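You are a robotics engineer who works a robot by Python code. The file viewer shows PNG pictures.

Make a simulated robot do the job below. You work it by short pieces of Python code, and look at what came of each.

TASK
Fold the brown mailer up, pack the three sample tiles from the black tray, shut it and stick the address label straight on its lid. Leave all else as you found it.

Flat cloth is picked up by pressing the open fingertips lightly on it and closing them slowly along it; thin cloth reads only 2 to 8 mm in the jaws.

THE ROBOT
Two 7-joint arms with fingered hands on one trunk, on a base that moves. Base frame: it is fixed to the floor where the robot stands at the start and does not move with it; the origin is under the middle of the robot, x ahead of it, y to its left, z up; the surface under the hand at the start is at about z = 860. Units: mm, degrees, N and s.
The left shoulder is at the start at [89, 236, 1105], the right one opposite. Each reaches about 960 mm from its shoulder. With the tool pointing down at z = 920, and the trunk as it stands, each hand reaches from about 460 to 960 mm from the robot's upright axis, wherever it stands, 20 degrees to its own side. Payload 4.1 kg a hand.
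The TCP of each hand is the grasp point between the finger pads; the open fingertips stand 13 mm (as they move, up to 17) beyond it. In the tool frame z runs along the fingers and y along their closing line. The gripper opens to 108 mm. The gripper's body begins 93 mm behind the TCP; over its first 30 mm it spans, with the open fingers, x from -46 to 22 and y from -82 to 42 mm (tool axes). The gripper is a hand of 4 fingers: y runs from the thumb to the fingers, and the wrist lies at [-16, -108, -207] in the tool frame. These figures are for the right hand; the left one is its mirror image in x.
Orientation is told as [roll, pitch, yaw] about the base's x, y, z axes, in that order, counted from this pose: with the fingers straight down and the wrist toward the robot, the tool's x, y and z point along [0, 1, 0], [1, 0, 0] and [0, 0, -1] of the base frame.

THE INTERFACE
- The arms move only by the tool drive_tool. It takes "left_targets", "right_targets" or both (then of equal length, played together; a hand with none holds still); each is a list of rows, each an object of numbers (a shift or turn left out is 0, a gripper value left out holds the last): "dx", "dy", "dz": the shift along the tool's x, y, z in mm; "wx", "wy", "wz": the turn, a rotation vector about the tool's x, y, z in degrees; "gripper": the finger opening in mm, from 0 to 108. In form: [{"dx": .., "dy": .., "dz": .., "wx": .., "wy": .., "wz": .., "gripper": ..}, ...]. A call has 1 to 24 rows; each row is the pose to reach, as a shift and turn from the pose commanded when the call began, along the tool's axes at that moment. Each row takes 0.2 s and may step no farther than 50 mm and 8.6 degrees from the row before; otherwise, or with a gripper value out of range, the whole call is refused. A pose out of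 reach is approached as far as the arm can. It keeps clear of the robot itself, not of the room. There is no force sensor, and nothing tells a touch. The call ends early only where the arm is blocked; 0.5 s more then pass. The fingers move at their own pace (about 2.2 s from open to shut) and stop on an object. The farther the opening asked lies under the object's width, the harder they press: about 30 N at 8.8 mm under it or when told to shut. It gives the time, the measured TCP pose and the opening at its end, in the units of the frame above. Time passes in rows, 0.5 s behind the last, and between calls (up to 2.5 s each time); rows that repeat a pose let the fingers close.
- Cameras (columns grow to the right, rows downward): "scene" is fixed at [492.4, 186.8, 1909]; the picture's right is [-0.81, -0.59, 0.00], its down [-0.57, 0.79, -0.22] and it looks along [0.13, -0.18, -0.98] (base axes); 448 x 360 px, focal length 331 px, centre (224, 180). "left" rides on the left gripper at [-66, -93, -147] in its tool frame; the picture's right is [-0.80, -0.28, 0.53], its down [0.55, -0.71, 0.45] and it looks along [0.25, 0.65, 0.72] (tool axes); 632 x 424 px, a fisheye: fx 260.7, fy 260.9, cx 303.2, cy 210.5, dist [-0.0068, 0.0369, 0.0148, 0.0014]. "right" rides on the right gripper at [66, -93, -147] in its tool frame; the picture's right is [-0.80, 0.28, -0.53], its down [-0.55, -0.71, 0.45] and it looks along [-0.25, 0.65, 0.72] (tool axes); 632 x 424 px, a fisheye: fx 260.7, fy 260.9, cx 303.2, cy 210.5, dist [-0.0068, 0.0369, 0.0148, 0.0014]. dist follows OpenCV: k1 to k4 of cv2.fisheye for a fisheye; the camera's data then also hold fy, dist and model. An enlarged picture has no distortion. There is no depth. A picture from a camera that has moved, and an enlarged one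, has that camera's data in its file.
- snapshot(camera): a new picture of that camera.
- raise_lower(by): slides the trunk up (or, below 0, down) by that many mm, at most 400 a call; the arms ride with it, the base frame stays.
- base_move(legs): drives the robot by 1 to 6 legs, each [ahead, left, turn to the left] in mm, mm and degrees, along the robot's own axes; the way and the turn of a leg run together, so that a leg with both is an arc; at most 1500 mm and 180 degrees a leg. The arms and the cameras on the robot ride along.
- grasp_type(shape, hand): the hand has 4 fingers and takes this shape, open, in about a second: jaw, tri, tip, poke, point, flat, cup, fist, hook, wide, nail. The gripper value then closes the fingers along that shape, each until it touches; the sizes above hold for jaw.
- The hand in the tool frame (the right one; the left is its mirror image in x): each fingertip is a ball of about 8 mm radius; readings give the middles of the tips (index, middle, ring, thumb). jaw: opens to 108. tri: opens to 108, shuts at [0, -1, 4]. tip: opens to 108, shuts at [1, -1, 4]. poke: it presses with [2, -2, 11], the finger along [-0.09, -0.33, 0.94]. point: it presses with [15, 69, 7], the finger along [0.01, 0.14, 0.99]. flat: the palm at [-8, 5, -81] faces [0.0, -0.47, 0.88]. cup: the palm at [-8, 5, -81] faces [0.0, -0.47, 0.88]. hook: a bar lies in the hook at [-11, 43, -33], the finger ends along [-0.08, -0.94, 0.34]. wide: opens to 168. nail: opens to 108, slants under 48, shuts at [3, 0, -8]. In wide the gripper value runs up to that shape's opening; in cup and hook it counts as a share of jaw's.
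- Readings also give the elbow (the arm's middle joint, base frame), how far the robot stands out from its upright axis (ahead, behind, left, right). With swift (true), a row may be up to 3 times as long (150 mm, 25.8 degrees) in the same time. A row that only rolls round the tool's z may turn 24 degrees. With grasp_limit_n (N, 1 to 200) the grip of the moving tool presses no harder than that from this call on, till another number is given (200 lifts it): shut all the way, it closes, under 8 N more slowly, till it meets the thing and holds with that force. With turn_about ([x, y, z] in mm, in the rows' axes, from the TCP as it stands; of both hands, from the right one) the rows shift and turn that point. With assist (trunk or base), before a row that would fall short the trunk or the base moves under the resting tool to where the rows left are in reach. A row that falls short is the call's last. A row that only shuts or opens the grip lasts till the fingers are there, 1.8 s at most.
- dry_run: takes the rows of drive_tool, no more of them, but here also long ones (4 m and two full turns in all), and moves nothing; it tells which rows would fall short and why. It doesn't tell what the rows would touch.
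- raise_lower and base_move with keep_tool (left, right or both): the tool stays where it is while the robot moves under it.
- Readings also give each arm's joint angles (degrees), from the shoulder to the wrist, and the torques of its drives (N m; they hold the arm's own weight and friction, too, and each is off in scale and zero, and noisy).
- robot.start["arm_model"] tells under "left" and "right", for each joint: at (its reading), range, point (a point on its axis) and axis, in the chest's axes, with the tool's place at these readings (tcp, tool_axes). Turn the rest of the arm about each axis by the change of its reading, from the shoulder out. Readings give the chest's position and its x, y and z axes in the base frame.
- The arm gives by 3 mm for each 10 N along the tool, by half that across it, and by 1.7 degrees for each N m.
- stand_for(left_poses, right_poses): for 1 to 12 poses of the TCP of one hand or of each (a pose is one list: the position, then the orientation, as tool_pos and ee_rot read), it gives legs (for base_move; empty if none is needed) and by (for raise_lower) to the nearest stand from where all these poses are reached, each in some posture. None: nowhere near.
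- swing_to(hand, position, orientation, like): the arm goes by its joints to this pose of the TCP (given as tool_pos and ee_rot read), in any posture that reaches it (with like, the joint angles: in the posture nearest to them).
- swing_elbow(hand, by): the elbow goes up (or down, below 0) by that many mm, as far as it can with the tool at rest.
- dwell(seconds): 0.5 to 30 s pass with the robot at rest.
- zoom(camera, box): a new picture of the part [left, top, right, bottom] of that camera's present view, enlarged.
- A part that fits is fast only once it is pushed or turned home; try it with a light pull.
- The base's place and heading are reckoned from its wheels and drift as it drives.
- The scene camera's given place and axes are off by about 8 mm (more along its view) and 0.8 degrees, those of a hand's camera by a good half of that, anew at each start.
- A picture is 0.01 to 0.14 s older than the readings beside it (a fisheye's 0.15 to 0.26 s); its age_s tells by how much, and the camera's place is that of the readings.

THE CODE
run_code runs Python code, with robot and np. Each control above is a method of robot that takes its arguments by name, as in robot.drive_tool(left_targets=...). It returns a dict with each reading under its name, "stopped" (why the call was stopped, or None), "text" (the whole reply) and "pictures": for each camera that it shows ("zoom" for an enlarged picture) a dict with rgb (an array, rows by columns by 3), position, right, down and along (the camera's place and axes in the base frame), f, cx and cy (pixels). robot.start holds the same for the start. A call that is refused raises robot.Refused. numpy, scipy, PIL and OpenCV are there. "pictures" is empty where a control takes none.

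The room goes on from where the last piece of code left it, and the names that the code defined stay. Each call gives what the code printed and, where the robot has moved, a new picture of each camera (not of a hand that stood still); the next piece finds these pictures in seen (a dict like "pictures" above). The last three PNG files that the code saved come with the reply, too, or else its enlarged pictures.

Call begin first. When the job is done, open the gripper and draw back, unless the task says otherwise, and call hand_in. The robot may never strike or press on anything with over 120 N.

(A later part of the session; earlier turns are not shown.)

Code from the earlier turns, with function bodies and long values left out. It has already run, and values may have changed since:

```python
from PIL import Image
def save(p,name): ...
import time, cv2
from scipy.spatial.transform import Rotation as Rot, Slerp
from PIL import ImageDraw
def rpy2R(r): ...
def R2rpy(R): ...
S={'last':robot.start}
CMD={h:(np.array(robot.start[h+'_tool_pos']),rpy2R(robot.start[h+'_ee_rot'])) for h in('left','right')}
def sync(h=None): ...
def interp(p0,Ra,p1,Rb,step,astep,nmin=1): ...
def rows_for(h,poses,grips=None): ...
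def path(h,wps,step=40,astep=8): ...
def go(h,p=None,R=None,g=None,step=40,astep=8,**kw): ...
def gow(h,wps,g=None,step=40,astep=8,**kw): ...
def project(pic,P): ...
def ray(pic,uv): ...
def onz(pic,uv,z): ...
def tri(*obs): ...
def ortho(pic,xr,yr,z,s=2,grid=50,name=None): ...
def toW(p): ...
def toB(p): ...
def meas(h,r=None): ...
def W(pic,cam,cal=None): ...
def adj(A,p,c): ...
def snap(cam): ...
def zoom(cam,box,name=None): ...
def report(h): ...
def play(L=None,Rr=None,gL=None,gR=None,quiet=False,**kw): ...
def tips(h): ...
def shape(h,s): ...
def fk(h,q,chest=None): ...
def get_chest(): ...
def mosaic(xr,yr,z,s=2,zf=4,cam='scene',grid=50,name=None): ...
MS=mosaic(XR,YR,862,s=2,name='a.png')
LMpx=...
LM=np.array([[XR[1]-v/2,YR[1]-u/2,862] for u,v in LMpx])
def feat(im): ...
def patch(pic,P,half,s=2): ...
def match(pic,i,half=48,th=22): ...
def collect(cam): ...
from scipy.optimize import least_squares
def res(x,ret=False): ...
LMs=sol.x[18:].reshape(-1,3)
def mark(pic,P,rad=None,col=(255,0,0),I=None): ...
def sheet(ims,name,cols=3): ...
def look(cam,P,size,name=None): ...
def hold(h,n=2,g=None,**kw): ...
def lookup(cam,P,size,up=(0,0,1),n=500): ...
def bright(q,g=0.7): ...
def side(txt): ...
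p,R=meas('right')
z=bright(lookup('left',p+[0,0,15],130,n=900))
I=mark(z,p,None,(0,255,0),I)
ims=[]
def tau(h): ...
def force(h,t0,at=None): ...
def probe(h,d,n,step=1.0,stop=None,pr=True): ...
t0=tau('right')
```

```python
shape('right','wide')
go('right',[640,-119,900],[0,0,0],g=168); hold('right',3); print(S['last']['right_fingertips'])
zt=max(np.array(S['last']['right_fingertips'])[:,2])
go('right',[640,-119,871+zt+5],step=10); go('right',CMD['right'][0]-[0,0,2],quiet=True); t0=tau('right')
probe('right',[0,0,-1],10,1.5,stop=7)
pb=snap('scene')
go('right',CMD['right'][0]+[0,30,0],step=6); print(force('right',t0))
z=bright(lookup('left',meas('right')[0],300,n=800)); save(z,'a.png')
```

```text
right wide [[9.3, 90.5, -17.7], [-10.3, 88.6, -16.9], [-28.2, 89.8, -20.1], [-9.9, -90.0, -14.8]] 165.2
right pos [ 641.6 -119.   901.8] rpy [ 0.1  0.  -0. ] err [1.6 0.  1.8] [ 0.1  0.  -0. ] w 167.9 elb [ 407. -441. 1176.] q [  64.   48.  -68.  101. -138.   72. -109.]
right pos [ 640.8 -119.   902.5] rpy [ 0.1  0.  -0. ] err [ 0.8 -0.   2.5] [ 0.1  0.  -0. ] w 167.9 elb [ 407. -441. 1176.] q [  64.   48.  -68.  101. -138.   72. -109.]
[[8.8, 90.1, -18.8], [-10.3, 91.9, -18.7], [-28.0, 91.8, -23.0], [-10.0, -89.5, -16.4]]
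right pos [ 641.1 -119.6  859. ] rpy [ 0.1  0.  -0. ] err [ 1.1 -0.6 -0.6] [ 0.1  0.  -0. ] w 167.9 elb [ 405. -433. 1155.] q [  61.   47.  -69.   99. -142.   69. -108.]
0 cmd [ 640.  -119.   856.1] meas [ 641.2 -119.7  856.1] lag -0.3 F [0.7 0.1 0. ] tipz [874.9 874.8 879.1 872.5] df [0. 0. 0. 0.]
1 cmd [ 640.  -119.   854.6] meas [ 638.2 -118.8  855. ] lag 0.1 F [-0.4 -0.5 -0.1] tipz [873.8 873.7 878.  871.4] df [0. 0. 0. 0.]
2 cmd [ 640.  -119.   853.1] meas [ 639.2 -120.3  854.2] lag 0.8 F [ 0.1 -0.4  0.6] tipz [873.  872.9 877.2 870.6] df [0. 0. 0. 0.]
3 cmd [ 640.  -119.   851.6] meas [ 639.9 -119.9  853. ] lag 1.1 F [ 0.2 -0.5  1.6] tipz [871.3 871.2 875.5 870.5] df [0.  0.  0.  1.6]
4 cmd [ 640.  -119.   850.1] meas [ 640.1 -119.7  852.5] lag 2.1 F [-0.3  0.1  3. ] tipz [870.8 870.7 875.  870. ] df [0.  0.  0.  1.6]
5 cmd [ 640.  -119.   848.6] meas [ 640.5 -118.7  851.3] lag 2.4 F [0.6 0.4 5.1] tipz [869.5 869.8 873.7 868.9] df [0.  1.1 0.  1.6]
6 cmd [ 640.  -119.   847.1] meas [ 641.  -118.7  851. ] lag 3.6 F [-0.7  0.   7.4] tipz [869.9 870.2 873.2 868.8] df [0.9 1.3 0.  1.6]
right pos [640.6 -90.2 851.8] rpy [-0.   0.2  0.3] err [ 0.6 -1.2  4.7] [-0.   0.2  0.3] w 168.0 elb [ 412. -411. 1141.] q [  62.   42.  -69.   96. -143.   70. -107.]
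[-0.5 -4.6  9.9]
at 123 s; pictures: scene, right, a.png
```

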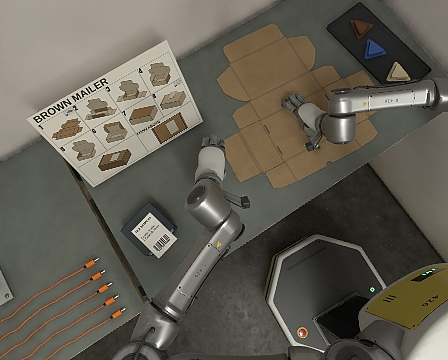

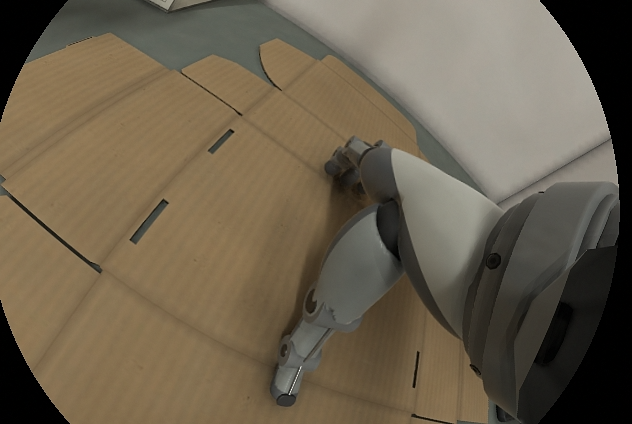

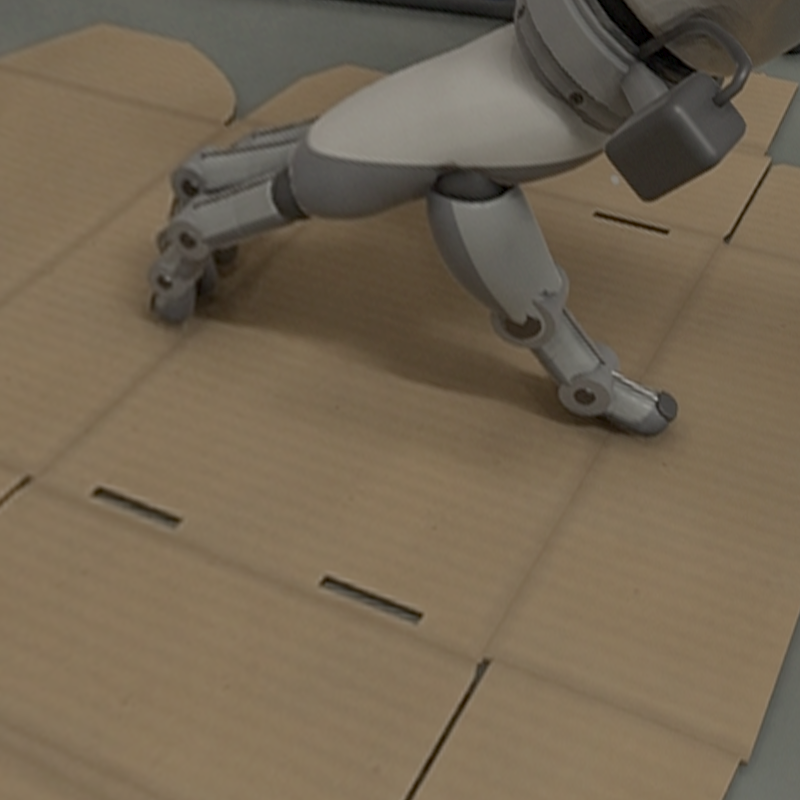

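```python
ZT=861.0
BOX=dict(x=640.3,y=-119.2,th=-0.15,z=862.5,front=0,back=0,lid=0,tuck=0,dustL=0,dustR=0,eFL=0,eFR=0,eBL=0,eBR=0,sideL=0,sideR=0,spL=0,spR=0,inL=0,inR=0)
def Tm(R=np.eye(3),t=(0,0,0)):
    T=np.eye(4); T[:3,:3]=R; T[:3,3]=t; return T
def Rz(a): return Rot.from_euler('z',a,degrees=True).as_matrix()
def Ry(a): return Rot.from_euler('y',a,degrees=True).as_matrix()
def Rx(a): return Rot.from_euler('x',a,degrees=True).as_matrix()
def child(T,o,dirdeg,ang): return T@Tm(Rz(dirdeg)@Ry(-ang),(o[0],o[1],0))   # local x: away from the hinge, z: inner face normal
def frames(B):
    F={}; F['base']=Tm(Rz(B['th'])@Ry(B.get('pitch',0))@Rx(B.get('roll',0)),(B['x'],B['y'],B['z']))
    F['front']=child(F['base'],(-81.7,0),180,B['front']); F['back']=child(F['base'],(81.7,0),0,B['back'])
    F['lid']=child(F['back'],(78.5,0),0,B['lid']); F['tuck']=child(F['lid'],(159,0),0,B['tuck'])
    for s,k in((1,'L'),(-1,'R')):
        F['dust'+k]=child(F['lid'],(0,s*115.3),s*90,B['dust'+k])
        F['eF'+k]=child(F['front'],(0,-s*123.2),-s*90,B['eF'+k]); F['eB'+k]=child(F['back'],(0,s*123.2),s*90,B['eB'+k])
        F['side'+k]=child(F['base'],(0,s*126),s*90,B['side'+k]); F['sp'+k]=child(F['side'+k],(78.5,0),0,B['sp'+k]); F['in'+k]=child(F['sp'+k],(6.5,0),0,B['in'+k])
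    return F
rect=lambda a,b,w:[(a,-w),(b,-w),(b,w),(a,w)]
POLY={'base':rect(-81.7,81.7,126),'front':[(0,-123.2),(78,-123.2),(78,-11),(67,0),(78,11),(78,123.2),(0,123.2)],'back':rect(0,78.5,123.2),'lid':rect(0,159,115.3),
 'tuck':[(0,-110.3),(50,-110.3),(65.5,-104),(72,-88),(72,88),(65.5,104),(50,110.3),(0,110.3)]}
ear=[(0,3),(73,3),(77.3,7),(77.3,61),(52,73),(0,76.5)]
dust=[(0,2),(12,4),(26,11),(40,23),(55,43),(68.3,69),(68.3,128),(0,152)]
for s,k in((1,'L'),(-1,'R')):
    POLY['dust'+k]=[(a,-s*b) for a,b in dust]; POLY['eB'+k]=[(a,-s*b) for a,b in ear]; POLY['eF'+k]=[(a,s*b) for a,b in ear]
    POLY['side'+k]=rect(0,78.5,83); POLY['sp'+k]=rect(0,6.5,79)
    POLY['in'+k]=[(0,-79),(75.5,-76),(75.5,-58),(79,-56),(79,-30),(75.5,-28),(75.5,28),(79,30),(79,56),(75.5,58),(75.5,76),(0,79)]
def pt(name,a,b,c=0,B=None): return (frames(B or BOX)[name]@[a,b,c,1])[:3]
def overlay(pic,B=None,only=None,col=(0,255,255),I=None):
    B=B or BOX; F=frames(B); I=I or Image.fromarray(pic['rgb'].copy()); D=ImageDraw.Draw(I)
    polys=[(k,v) for k,v in POLY.items() if only is None or k in only]+[('base',[(u-16.5,v-2.2),(u+16.5,v-2.2),(u+16.5,v+2.2),(u-16.5,v+2.2)]) for u in(-43.3,43.3) for v in(-119.3,119.3)]
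    for k,poly in polys:
        P=np.array([F[k]@[a,b,0,1] for a,b in poly+poly[:1]])[:,:3]
        P=np.concatenate([np.linspace(P[i],P[i+1],6) for i in range(len(P)-1)])
        if ((P-pic['position'])@pic['along']).min()<5: continue
        D.line([tuple(q) for q in project(pic,P)],fill=col,width=1)
    return I
LMbox=(LMs-[640.3,-119.2,0])@Rz(-0.15); LMbox[:,2]=0
def track(idx=None,pics=None,pr=True,half=45):
    pics=pics or [look('scene',pt('base',0,0)+[60,0,0],760)]
    A=[];Bq=[]
    for pic in pics:
      for i in (idx or range(len(LM))):
        u,v=LMpx[i]; th=22; T=MS['img'][v-2*th:v+2*th+1,u-2*th:u+2*th+1]
        g=np.arange(half,-half-1e-6,-.5); X,Y=np.meshgrid(LMbox[i,0]+g,LMbox[i,1]+g,indexing='ij')
        P=np.c_[X.ravel(),Y.ravel(),np.zeros(X.size)]@Rz(BOX['th']).T+[BOX['x'],BOX['y'],863.3]
        uv=project(pic,P); Pm=cv2.remap(pic['rgb'],uv[:,0].reshape(X.shape).astype('f4'),uv[:,1].reshape(X.shape).astype('f4'),cv2.INTER_LINEAR)
        c=cv2.matchTemplate(feat(Pm),feat(T),cv2.TM_CCOEFF_NORMED); _,mx,_,(a,b)=cv2.minMaxLoc(c)
        if mx<0.8: continue
        o=2*(half-th); A.append(LMbox[i,:2]); Bq.append((Rz(BOX['th'])@(LMbox[i]+[-(b-o)/2,-(a-o)/2,0]))[:2]+[BOX['x'],BOX['y']])
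    A=np.array(A); Bq=np.array(Bq)
    f=lambda x:((A@Rz(x[2])[:2,:2].T+x[:2])-Bq).ravel()
    s=least_squares(f,[BOX['x'],BOX['y'],BOX['th']],loss='cauchy'); BOX['x'],BOX['y'],BOX['th']=s.x
    if pr: print('box',s.x,len(A),'med res %.1f'%np.median(np.abs(s.fun)))
    return pics[0]
BOX['y']+=12
p=track(); p=track(pics=[p])
for i in range(4):
    go('right',CMD['right'][0]+[0,15,0],step=5,quiet=True); print(force('right',t0)); BOX['y']+=8; p=track()
sheet([overlay(p),overlay(snap('left'))],'a.png')
```

```text
box [ 641.3 -110.1   -1.1] 19 med res 0.3
box [ 641.3 -109.9   -1.2] 19 med res 0.4
[-1.  -5.6 11. ]
box [ 641.1 -106.7   -1.4] 19 med res 0.3
[-0.1 -4.4  8. ]
box [ 640.5 -102.8   -1.8] 18 med res 0.3
[ 0.1 -5.   8.9]
box [640.6 -97.5  -2.3] 18 med res 0.3
[-0.5 -5.9 10.7]
box [640.4 -92.8  -2.8] 18 med res 0.3
at 127 s; pictures: scene, right, a.png
```

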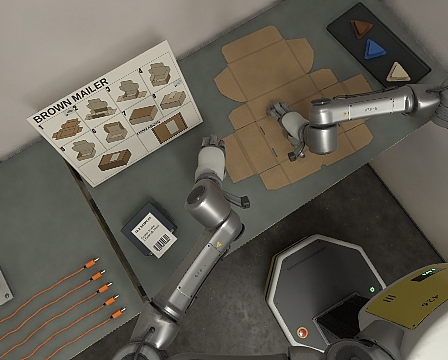

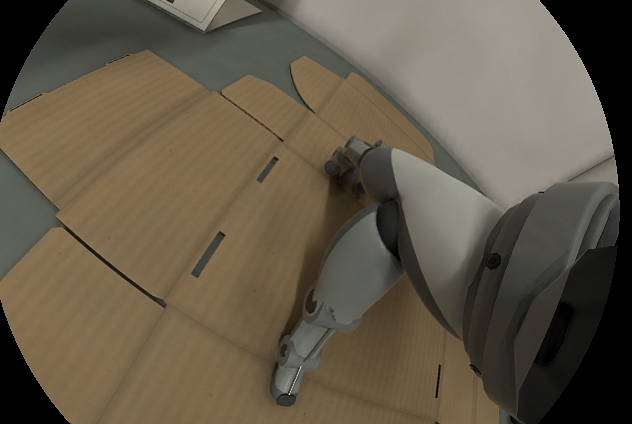

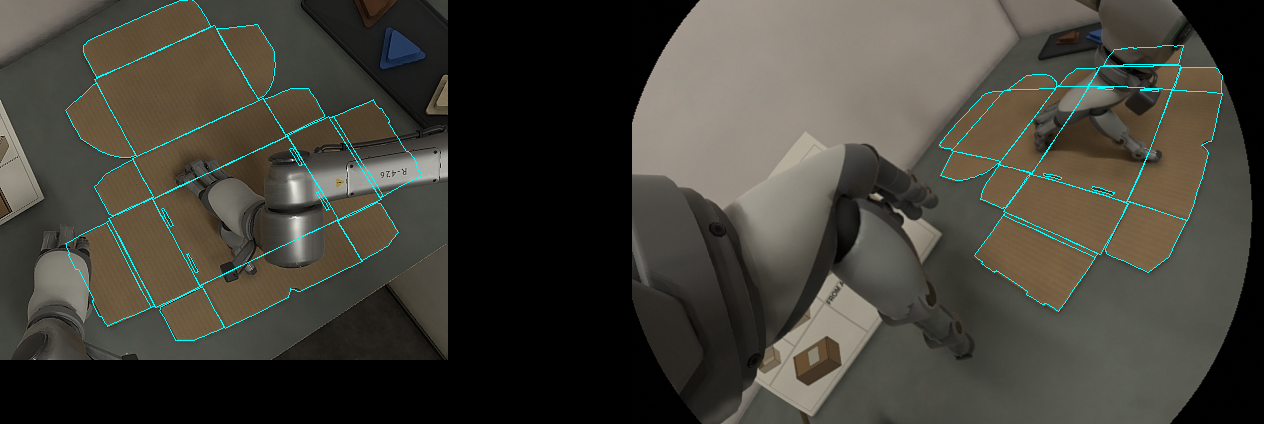

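```python
go('right',CMD['right'][0]+[0,0,40],step=15)
go('right',[520,-190,950],[0,0,0]); shape('right','nail'); hold('right',3,45)
p=track()
def Rb(rpy): return Rz(BOX['th'])@rpy2R(rpy)
def bp(u,v,z): q=Rz(BOX['th'])@[u,v,0]; return np.array([BOX['x']+q[0],BOX['y']+q[1],z])
go('left',bp(15,75,930),Rb([0,0,-60]),g=50)
go('left',bp(15,75,882),step=15); go('left',bp(15,75,879),quiet=True); t0L=tau('left')
probe('left',[0,0,-1],10,1.5,stop=10)
```

```text
right pos [639.6 -30.4 889.3] rpy [ 0.  -0.1  0.1] err [-0.4 -1.4  2.2] [ 0.  -0.1  0.1] w 165.8 elb [ 439. -366. 1154.] q [  67.   36.  -69.   96. -141.   77. -105.]
right pos [ 518.7 -188.9  950. ] rpy [ 0.  -0.2  0.1] err [-1.3  1.1  0. ] [ 0.  -0.2  0.1] w 167.8 elb [ 337. -530. 1222.] q [  61.   66.  -65.  128. -135.   78. -101.]
right nail [[-0.6, 63.1, 3.2], [-10.8, -2.9, -49.4], [-27.5, -7.3, -55.9], [-8.0, -63.7, 0.6]] 107.9
right pos [ 518.3 -188.6  949.5] rpy [ 0.  -0.1  0.1] err [-1.7  1.4 -0.5] [ 0.  -0.1  0.1] w 45.8 elb [ 337. -530. 1222.] q [  61.   66.  -65.  128. -135.   78. -101.]
box [640.3 -92.7  -2.8] 19 med res 0.3
left pos [660.  -19.4 930.5] rpy [  0.4   0.  -62.4] err [ 1.1 -0.8  0.5] [ 0.2 -0.4  0.4] w 49.4 elb [ 440.  375. 1185.] q [ 71.  38. -77.  99.  66. -46.  17.]
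left pos [658.4 -19.2 880.9] rpy [  0.3   0.1 -62.4] err [-0.5 -0.6 -1.1] [ 0.2 -0.2  0.4] w 49.4 elb [ 433.  369. 1155.] q [ 67.  36. -78.  96.  63. -43.  16.]
0 cmd [658.9 -18.6 877.5] meas [660.4 -19.2 876.7] lag -1.2 F [ 1.4 -0.4  1.2] tipz [872.2 870.8 876.7 873.3] df [0. 0. 0. 0.]
1 cmd [658.9 -18.6 876. ] meas [658.8 -19.7 876.2] lag -0.2 F [ 1.9 -0.4  2.3] tipz [872.6 872.4 876.3 872.7] df [1.1 2.  0.  0. ]
2 cmd [658.9 -18.6 874.5] meas [659.1 -20.2 876. ] lag 1.1 F [0.2 0.9 4.2] tipz [872.5 872.3 876.1 872.3] df [0.7 2.  0.  1.3]
3 cmd [658.9 -18.6 873. ] meas [659.  -20.1 876. ] lag 2.6 F [ 0.6 -0.6  6.9] tipz [872.5 872.3 876.1 872.9] df [0.7 2.  0.  0.6]
4 cmd [658.9 -18.6 871.5] meas [658.9 -19.9 876.3] lag 4.4 F [-0.6  0.3 11.7] tipz [872.4 872.4 876.3 873.4] df [0.8 2.  0.  0.6]
at 139 s; pictures: scene, right, left, 326_zoom.png
```

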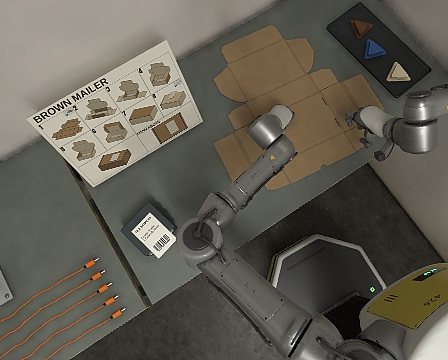

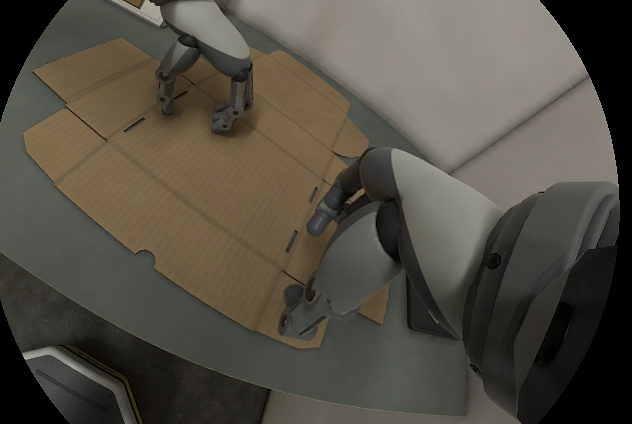

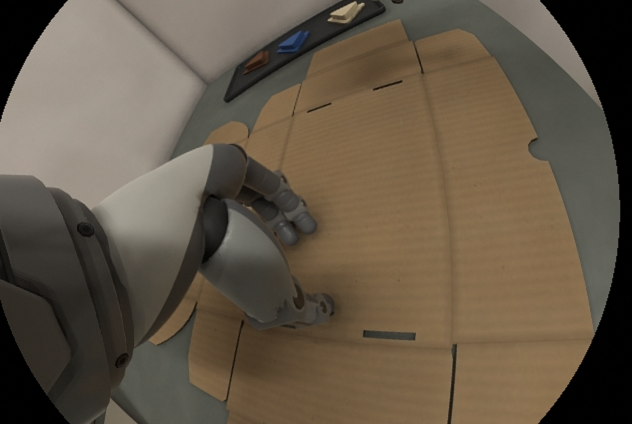

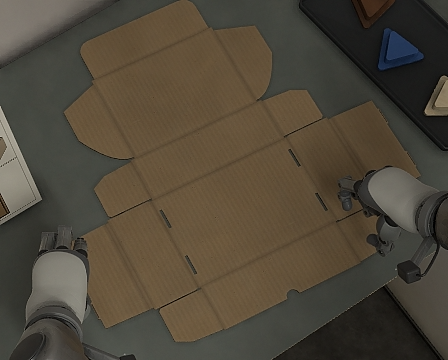

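```python
def tcp(P,R,off): return np.array(P,float)-R@np.array(off,float)
th=np.array(S['last']['right_fingertips'][3]); print(S['last']['right_fingertips'])
R=Rb([0,-4,0])
go('right',tcp(bp(-176,-45,900),R,th),R)
go('right',tcp(bp(-176,-45,878),R,th),R,step=10); go('right',CMD['right'][0]-[0,0,1.5],quiet=True); t0=tau('right')
probe('right',[0,0,-1],9,1.0,stop=2.5)
def two(P,size=90,cams=('left','right'),name='a.png',n=700,ov=False):
    ims=[]
    for c in cams:
        z=bright(lookup(c,P,size,n=n,up=(0,0,1) if c!='scene' else (1,0,0))); I=Image.fromarray(z['rgb'])
        if ov: I=overlay(z,I=I)
        ims.append(I)
    sheet(ims,name)
two(tips('right')[3]+[10,0,0])
```

```text
[[-0.3, 30.9, -8.5], [-9.1, -3.6, -51.0], [-27.4, -8.2, -59.3], [-2.3, -30.8, -9.9]]
right pos [ 492.2 -127.8  894.4] rpy [ 0.3 -4.2 -3. ] err [-1.5  0.5  2.1] [ 0.3 -0.2 -0.2] w 45.9 elb [ 377. -467. 1147.] q [  57.   52.  -70.  131. -152.   91.  -89.]
right pos [ 493.4 -128.4  870.5] rpy [ 0.2 -4.2 -3. ] err [-0.4 -0.1  0.2] [ 0.2 -0.2 -0.2] w 45.9 elb [ 372. -467. 1136.] q [  55.   51.  -71.  129. -155.   89.  -89.]
0 cmd [ 493.8 -128.3  867.8] meas [ 493.5 -128.2  868.2] lag -0.3 F [-0.6 -1.7  2.8] tipz [878.9 918.8 926.6 875.8] df [0. 0. 0. 0.]
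at 143 s; pictures: scene, right, a.png
```

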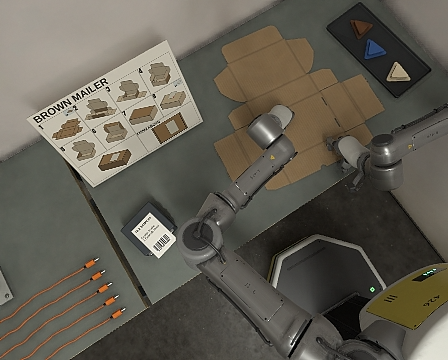

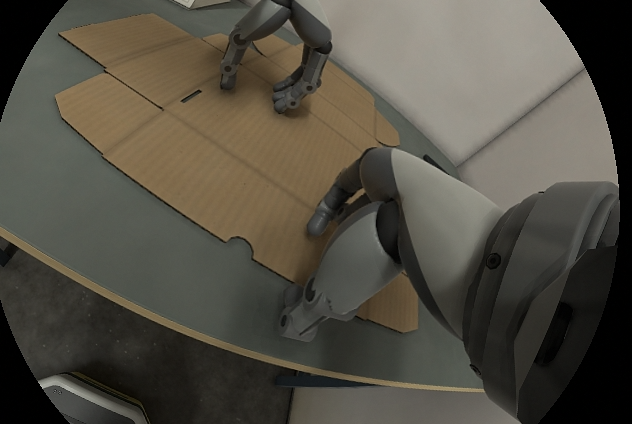

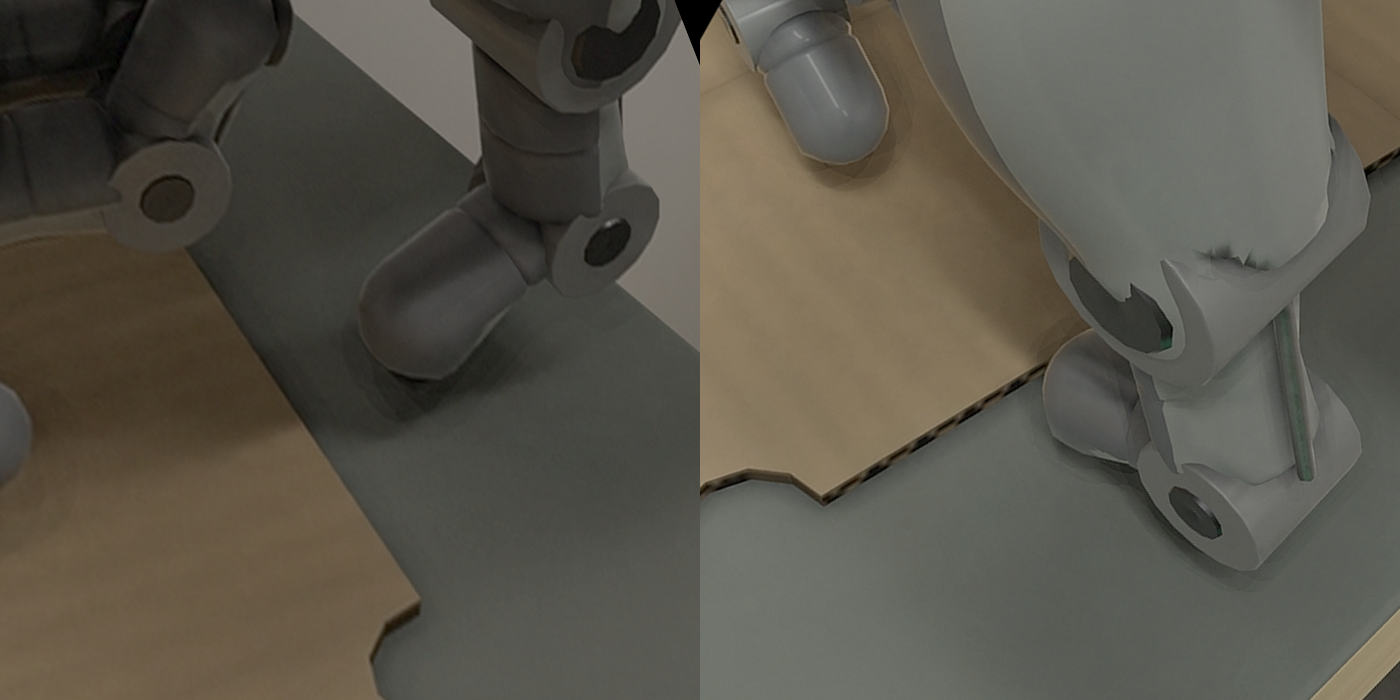

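```python
t0=tau('right')
probe('right',[0,0,-1],9,1.0,stop=3)
two(tips('right')[3]+[10,0,0])
```

```text
0 cmd [ 493.8 -128.3  866.8] meas [ 493.1 -127.2  867.9] lag 0.7 F [ 0.9  0.8 -1.4] tipz [878.6 918.5 926.3 875.6] df [0. 0. 0. 0.]
1 cmd [ 493.8 -128.3  865.8] meas [ 494.  -128.6  864.7] lag -1.5 F [ 0.3  0.9 -0.9] tipz [875.4 915.3 923.1 872.4] df [0. 0. 0. 0.]
2 cmd [ 493.8 -128.3  864.8] meas [ 493.7 -128.7  864.2] lag -1.0 F [ 0.7  0.4 -1.1] tipz [874.9 914.8 922.6 871.8] df [0. 0. 0. 0.]
3 cmd [ 493.8 -128.3  863.8] meas [ 494.3 -128.1  863.5] lag -0.7 F [ 0.2  0.3 -0.3] tipz [874.2 914.1 921.9 871.1] df [0. 0. 0. 0.]
4 cmd [ 493.8 -128.3  862.8] meas [ 493.6 -127.9  861.9] lag -1.3 F [0.6 1.1 0.1] tipz [872.6 912.5 920.4 869.6] df [0. 0. 0. 0.]
5 cmd [ 493.8 -128.3  861.8] meas [ 493.3 -127.9  861.6] lag -0.6 F [ 1.   1.1 -0. ] tipz [872.3 912.2 920.1 869.1] df [0.  0.  0.  0.8]
6 cmd [ 493.8 -128.3  860.8] meas [ 494.  -128.9  861.8] lag 0.6 F [0.1 1.1 2.5] tipz [872.5 912.4 920.3 869.3] df [0.  0.  0.  0.8]
7 cmd [ 493.8 -128.3  859.8] meas [ 494.  -128.9  861.6] lag 1.4 F [-0.2 -0.3  7.5] tipz [872.3 912.2 920.1 869.1] df [0.  0.  0.  0.8]
at 148 s; pictures: scene, right, a.png
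```

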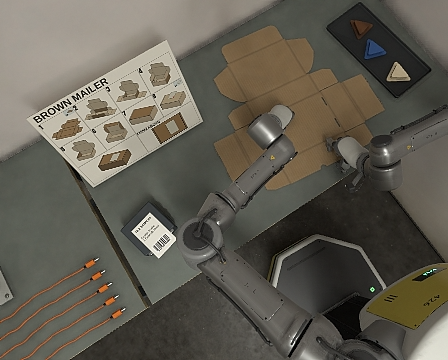

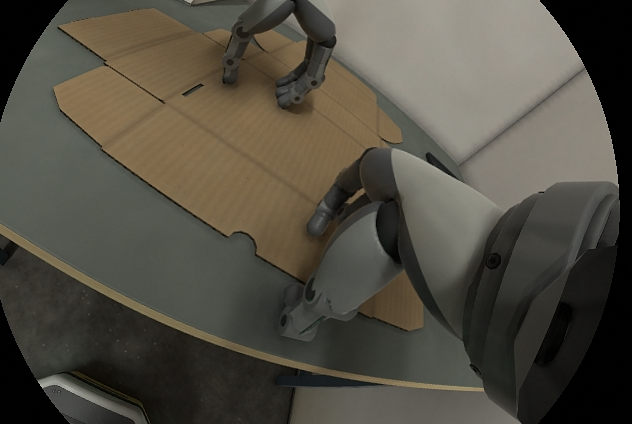

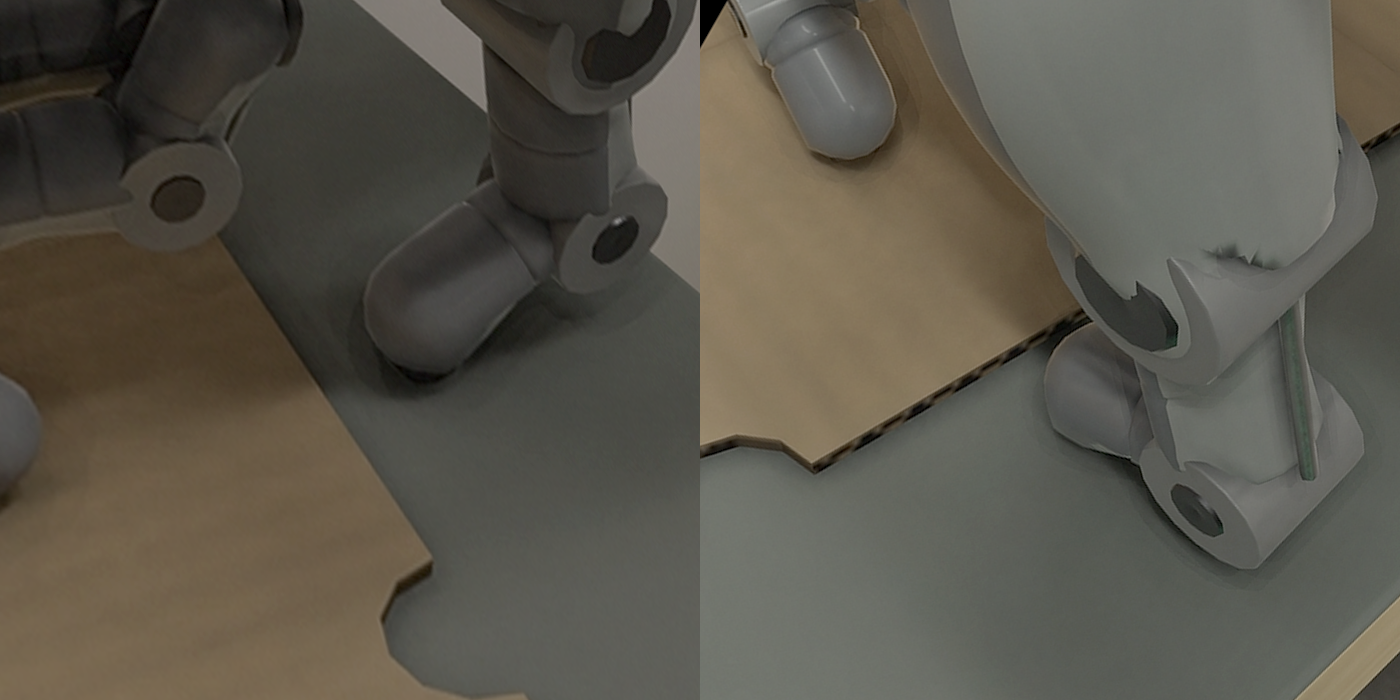

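```python
R=Rb([0,-9,0])
go('right',tcp(bp(-174,-45,872),R,th),R); go('right',CMD['right'][0]-[0,0,1],quiet=True); t0=tau('right')
probe('right',[0,0,-1],5,1.0,stop=2.5)
probe('right',Rz(BOX['th'])@[1,0,0],8,2.0,stop=6)
two(tips('right')[3]+[5,0,0])
```

```text
right pos [ 497.  -128.3  866.2] rpy [ 0.3 -9.2 -2.9] err [ 0.7  0.1 -0.8] [ 0.3 -0.2 -0. ] w 46.1 elb [ 365. -469. 1124.] q [  53.   50.  -72.  131. -162.   91.  -87.]
0 cmd [ 496.3 -128.4  865. ] meas [ 495.7 -127.6  866.2] lag 0.7 F [-1.6 -1.3  2.7] tipz [879.5 915.9 923.3 870.5] df [0. 0. 0. 0.]
0 cmd [ 498.3 -128.5  865. ] meas [ 498.3 -129.5  865.7] lag -0.8 F [ 1.1  1.1 -2.6] tipz [879.  915.4 922.8 870. ] df [0. 0. 0. 0.]
1 cmd [ 500.3 -128.6  865. ] meas [ 499.1 -127.9  865.2] lag 0.6 F [ 1.4  1.1 -2.8] tipz [878.5 914.9 922.3 869.5] df [0. 0. 0. 0.]
2 cmd [ 502.3 -128.7  865. ] meas [ 502.9 -129.1  867.1] lag -1.3 F [ 1.   0.7 -2.6] tipz [880.4 916.8 924.2 871.4] df [0. 0. 0. 0.]
3 cmd [ 504.3 -128.8  865. ] meas [ 505.1 -129.8  866.2] lag -1.5 F [ 1.7  1.7 -3.5] tipz [879.5 915.9 923.3 870.5] df [0. 0. 0. 0.]
4 cmd [ 506.3 -128.9  865. ] meas [ 506.5 -128.5  865.9] lag -0.8 F [ 0.2  2.4 -3.6] tipz [879.2 915.6 923.  870.1] df [0.  0.  0.  2.1]
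5 cmd [ 508.3 -129.   865. ] meas [ 506.5 -128.7  866. ] lag 1.2 F [-1.9  1.7 -2.1] tipz [879.3 915.8 923.2 870.3] df [0.  0.  0.  2.1]
6 cmd [ 510.3 -129.1  865. ] meas [ 508.3 -130.3  866.4] lag 1.3 F [-2.5  0.7 -3.5] tipz [879.7 916.2 923.6 870.7] df [0.  0.  0.  2.1]
7 cmd [ 512.3 -129.2  865. ] meas [ 510.  -131.1  865.4] lag 1.5 F [-2.4  0.7 -4.6] tipz [878.7 915.2 922.6 869.7] df [0.  0.  0.  2.1]
at 155 s; pictures: scene, right, a.png
```

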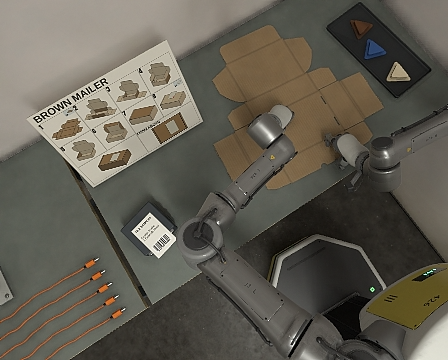

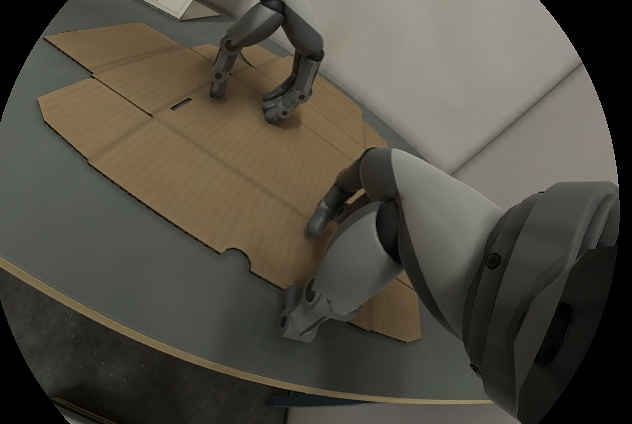

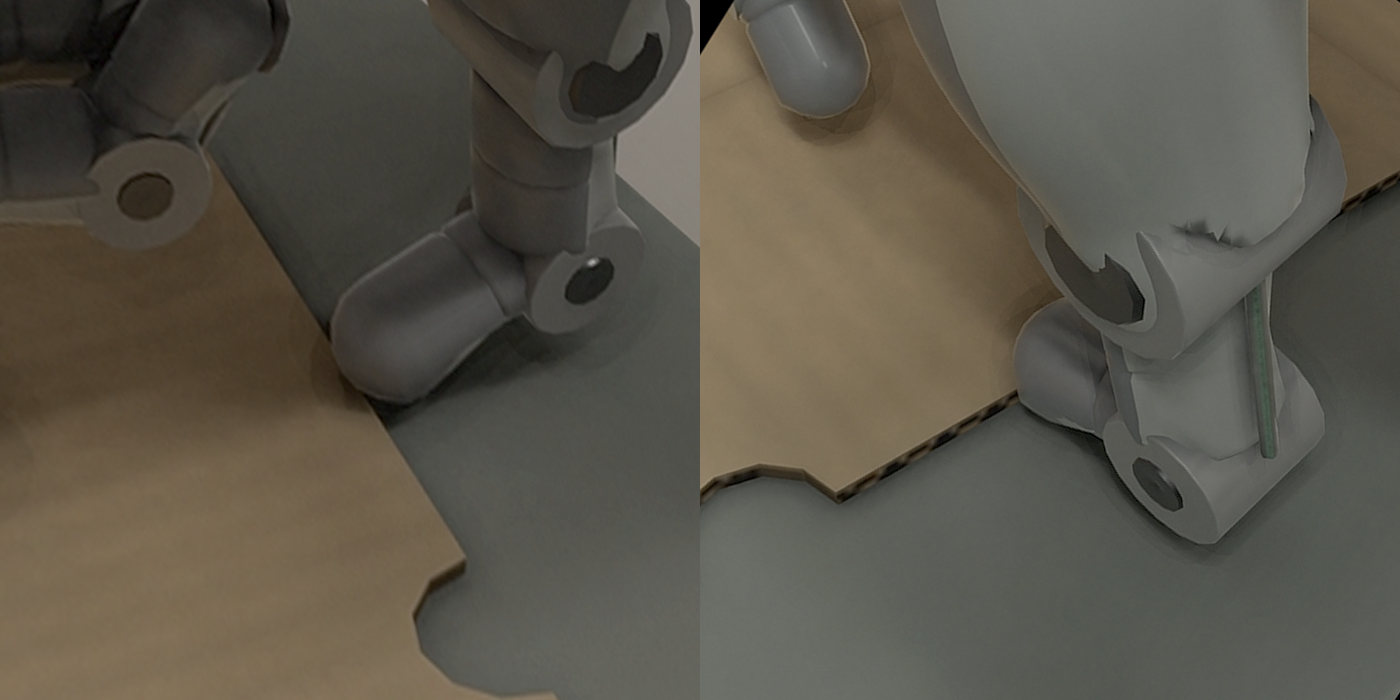

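```python
def arc(h,H,axis,angs,rot=0.0,off=(0,0,0),start=None):
    # turn the tool point 'off' about the hinge (H,axis); the tool itself turns by rot*angle
    p0,Ra=start or CMD[h]; P0=p0+Ra@np.array(off,float); out=[]; axis=np.array(axis,float)/np.linalg.norm(axis)
    for a in angs:
        Q=Rot.from_rotvec(axis*np.radians(a)).as_matrix(); Rn=Rot.from_rotvec(axis*np.radians(a*rot)).as_matrix()@Ra
        out.append((H+Q@(P0-H)-Rn@np.array(off,float),Rn))
    return out
def run(h,P,g=None,**kw): return play(L=P,gL=g,**kw) if h=='left' else play(Rr=P,gR=g,**kw)
U=Rz(BOX['th'])@[1,0,0]; V=Rz(BOX['th'])@[0,1,0]
go('right',CMD['right'][0]+U*1.0-[0,0,0.7],quiet=True)
st=CMD['right']; Hf=bp(-81.7,0,862)
run('right',arc('right',Hf,V,[2,4,6,8,10],0,th+[0,3,7]))
two(tips('right')[3]+[5,0,0],size=120)
```

```text
right pos [ 514.  -129.7  877.4] rpy [ 0.2 -9.2 -2.8] err [-0.5 -0.4  0.7] [ 0.2 -0.2  0. ] w 44.7 elb [ 372. -470. 1133.] q [  55.   51.  -71.  129. -160.   89.  -89.]
at 157 s; pictures: scene, right, a.png
```

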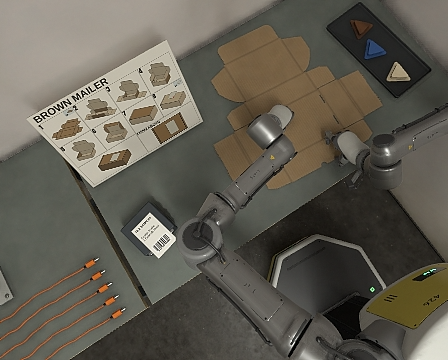

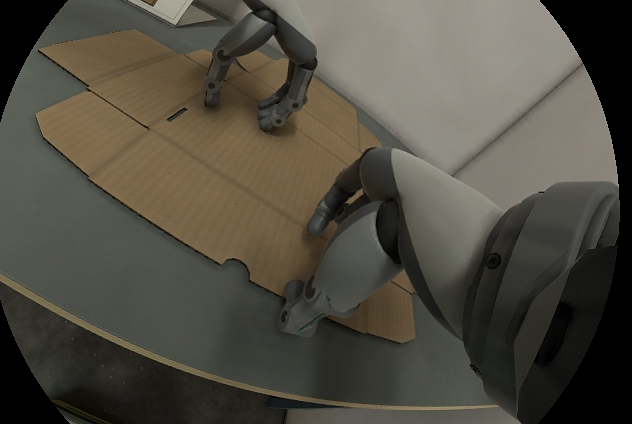

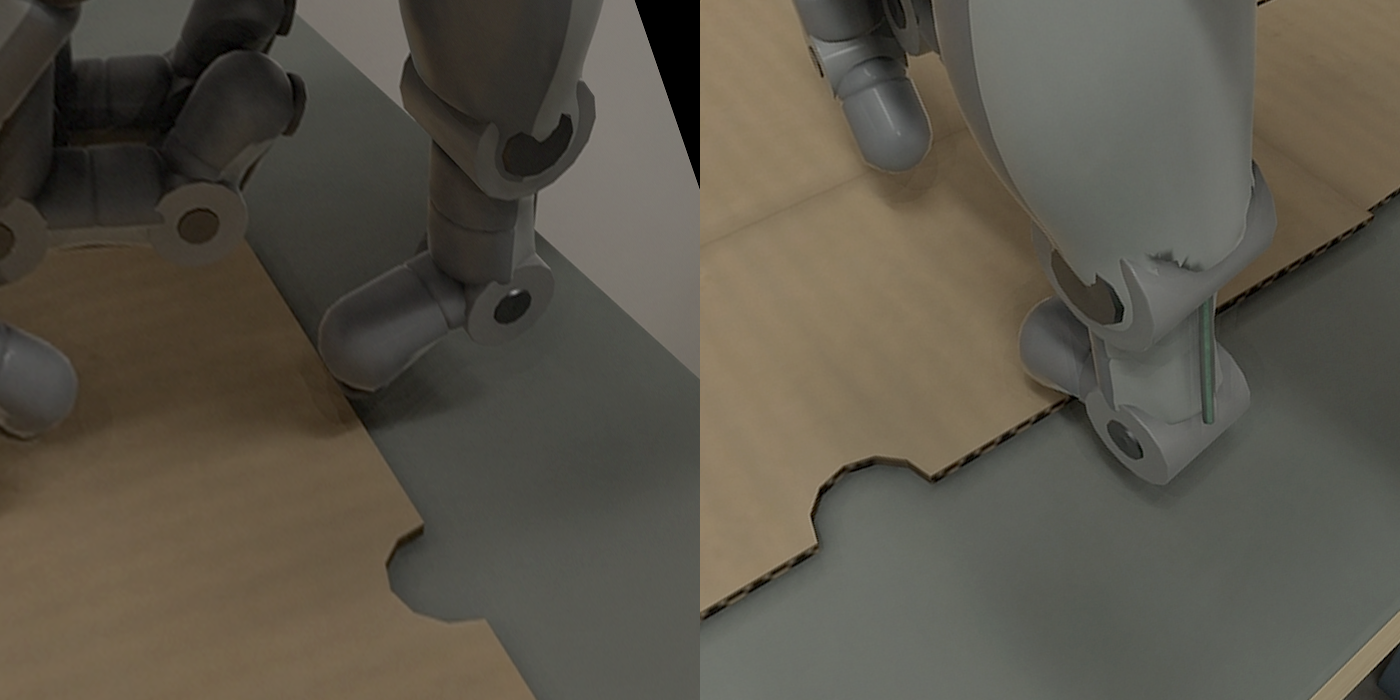

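```python
go('right',[560,-200,980],[0,0,0],quiet=True)
go('left',CMD['left'][0]+[0,0,40],step=15,quiet=True); go('left',[640,170,980],[0,0,-15],quiet=True)
BOX['th']=0; p=track(); p=track(pics=[p])
r=robot.base_move(legs=[[-120,0,0]],keep_tool='both'); S['last']=r; sync(); report('left'); report('right'); print(r['robot x, y, heading'],r['stopped'])
robot.dwell(seconds=0.5)
B0=dict(BOX)
for c in('left','right'):
    pics=[look(c,pt('base',0,0),420)]; track(pics=pics)
BOX.update(B0)
M=mosaic((370,760),(-420,220),861,s=1.5,zf=3,name='a.png')
```

```text
box [646.9 -93.1  -0.7] 19 med res 0.5
box [646.9 -93.2  -0.7] 18 med res 0.5
left pos [637.5 168.3 979.9] rpy [  0.2  -0.1 -14.9] err [0. 0. 0.] [0. 0. 0.] w 50.6 elb [ 284.  450. 1193.] q [ 66.  50. -68.  96.  51. -60.  53.]
right pos [ 559.3 -200.7  979.2] rpy [ 0.4 -0.1 -0.1] err [0. 0. 0.] [0. 0. 0.] w 44.8 elb [ 259. -490. 1233.] q [  68.   60.  -65.   98. -125.   66. -121.]
[-97.2, 109.0, -24.8] None
code8:5: RuntimeWarning: invalid value encountered in divide
  im=cv2.GaussianBlur(im.astype('f4'),(0,0),1.0); return (im[...,0]-im[...,2])/(im.mean(-1).mean()+1e-3)+im[...,0]/im[...,0].mean()*0.5
box [646.3 -93.   -0.8] 21 med res 0.7
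box [646.5 -91.6  -0.7] 19 med res 0.5
at 165 s; pictures: scene, right, left, a.png
```

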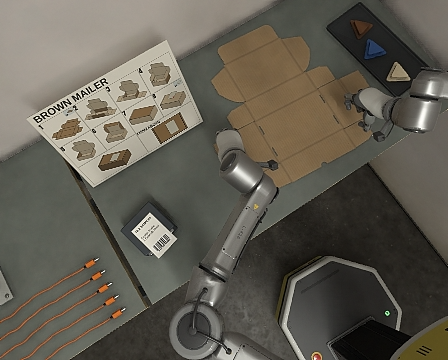

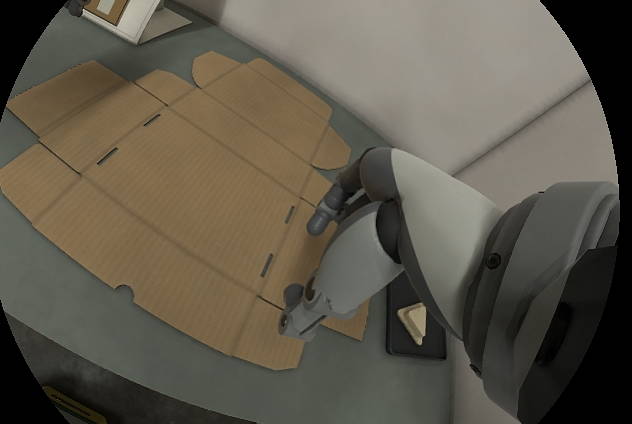

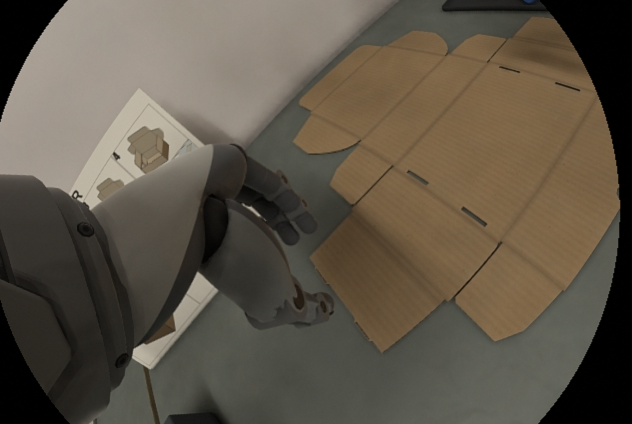

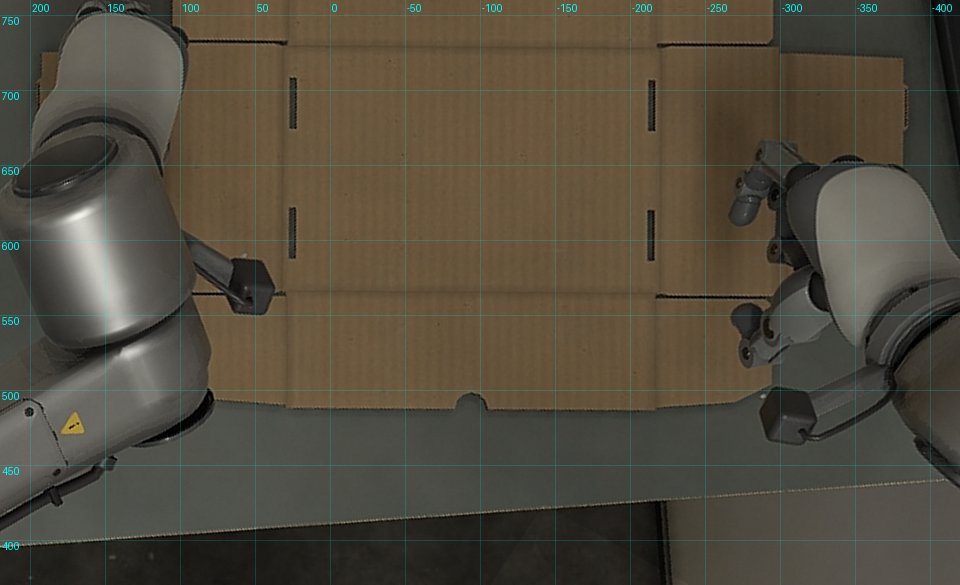

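```python
def edgeX(y): return 411-0.072*y
def go2(L,Rr,gL=None,gR=None,step=40,astep=8,**kw):
    n=1
    for h,t in(('left',L),('right',Rr)): n=max(n,len(path(h,[t],step,astep)))
    P=[]
    for h,(p,R) in(('left',L),('right',Rr)):
        p0,Ra=CMD[h]; p=p0 if p is None else np.array(p,float); R=Ra if R is None else (np.array(R) if np.ndim(R)==2 else rpy2R(R))
        P.append(interp(p0,Ra,p,R,1e9,1e9,n))
    return play(P[0],P[1],gL,gR,**kw)
shape('left','wide'); shape('right','wide')
go2((None,None),(None,None),168,168,quiet=True); robot.dwell(seconds=1); go2((None,None),(None,None),quiet=True)
TH={h:np.array(S['last'][h+'_fingertips'][3]) for h in('left','right')}; print(TH)
def thumbs(z,u=20,v=150):
    RL=Rb([0,-12,-10]); RR=Rb([0,-12,10])
    return (tcp(bp(u,v,z),RL,TH['left']),RL),(tcp(bp(u,-v,z),RR,TH['right']),RR)
go2(*thumbs(920)); go2(*thumbs(878),step=15); go2(*thumbs(875),quiet=True)
T0={h:tau(h) for h in('left','right')}
for z in(872,869,867,865):
    go2(*thumbs(z),quiet=True); print(z,[force(h,T0[h]) for h in T0],[tips(h)[3] for h in T0])
```

```text
left wide [[-8.5, 89.9, -18.0], [9.4, 87.8, -15.0], [27.5, 88.4, -21.5], [9.9, -88.8, -14.5]] 156.3
right wide [[8.3, 90.5, -17.9], [-9.5, 84.5, -14.5], [-28.3, 82.6, -17.6], [-9.6, -87.4, -11.9]] 155.4
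{'left': array([  9.6, -90. , -16.2]), 'right': array([-11.1, -89.5, -15.7])}
left pos [756.2  30.3 923.5] rpy [  0.  -12.1 -10.9] err [-0.5  0.1  0.6] [-0.  -0.1 -0.2] w 167.7 elb [ 328.  272. 1136.] q [ 68.  21. -71.  58.  32. -45.  59.]
right pos [ 750.9 -219.6  924.8] rpy [  0.2 -11.9   9.3] err [-2.  -1.9  1.5] [0.2 0.1 0. ] w 165.4 elb [ 307. -399. 1179.] q [  67.   42.  -64.   50. -114.   34. -162.]
left pos [757.1  30.9 882.2] rpy [  0.1 -12.1 -10.8] err [0.3 0.7 1.3] [ 0.1 -0.1 -0.1] w 167.7 elb [ 322.  259. 1115.] q [ 66.  18. -72.  52.  30. -41.  59.]
right pos [ 753.3 -220.1  881.8] rpy [  0.  -12.    9.4] err [ 0.4 -2.3  0.5] [ 0.  -0.   0.1] w 165.4 elb [ 307. -384. 1154.] q [  64.   38.  -64.   45. -114.   30. -164.]
872 [array([-3.1,  1.3,  2.3]), array([-1.6, -0. ,  1.4])] [array([668.9,  57.7, 873.8]), array([ 664.3, -244.2,  871.8])]
869 [array([-2.7,  1.7,  3.9]), array([-2. , -1. ,  2.9])] [array([669. ,  57.6, 869.7]), array([ 663.8, -244.2,  870.2])]
867 [array([-2.3,  1.3,  4.7]), array([-2.4, -1.1,  3.6])] [array([667.3,  58.4, 870.6]), array([ 662.8, -243. ,  871.1])]
865 [array([-2.6,  1.8,  7.6]), array([-2.2, -1.6,  5.7])] [array([667.1,  58.6, 869.6]), array([ 662.1, -244.1,  868.9])]
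at 176 s; pictures: scene, right, left
```

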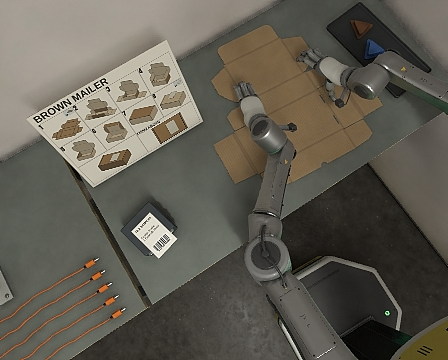

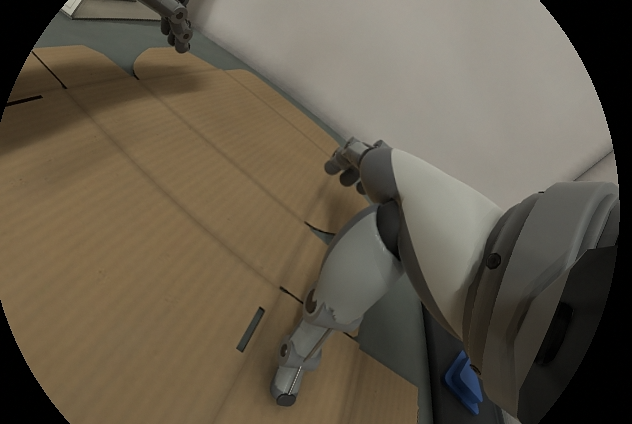

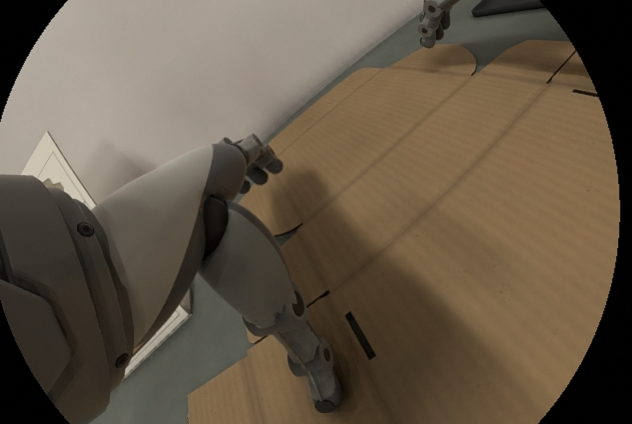

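```python
def dragto(x,y,th,n=None,dz=0,hands=('left','right')):
    c0=np.array([BOX['x'],BOX['y'],0]); c1=np.array([x,y,0]); dth=th-BOX['th']
    n=n or int(max(np.linalg.norm(c1-c0)/7,abs(dth)/1.5,1)); P={}
    for h in hands:
        p0,Ra=CMD[h]; P[h]=[(c0+(c1-c0)*k+Rz(dth*k)@(p0-c0)+[0,0,dz*k],Rz(dth*k)@Ra) for k in np.arange(1,n+1)/n]
    play(P.get('left'),P.get('right')); BOX.update(x=x,y=y,th=th)
dragto(610,-83,0.5); p=track()
sheet([overlay(p)],'a.png')
```

```text
left pos [714.8  43.3 870.8] rpy [ -0.  -11.3  -9.5] err [-2.5  0.7  2.9] [0.1 0.7 0. ] w 167.7 elb [ 312.  301. 1091.] q [ 62.  24. -71.  67.  24. -48.  66.]
right pos [ 716.4 -203.4  871.8] rpy [  0.2 -11.7  10.7] err [-2.2  2.   3.5] [0.1 0.3 0.2] w 167.7 elb [ 293. -411. 1152.] q [  63.   42.  -66.   57. -122.   32. -152.]
box [625.2 -87.1  -0.1] 13 med res 0.3
at 178 s; pictures: scene, right, left, a.png
```

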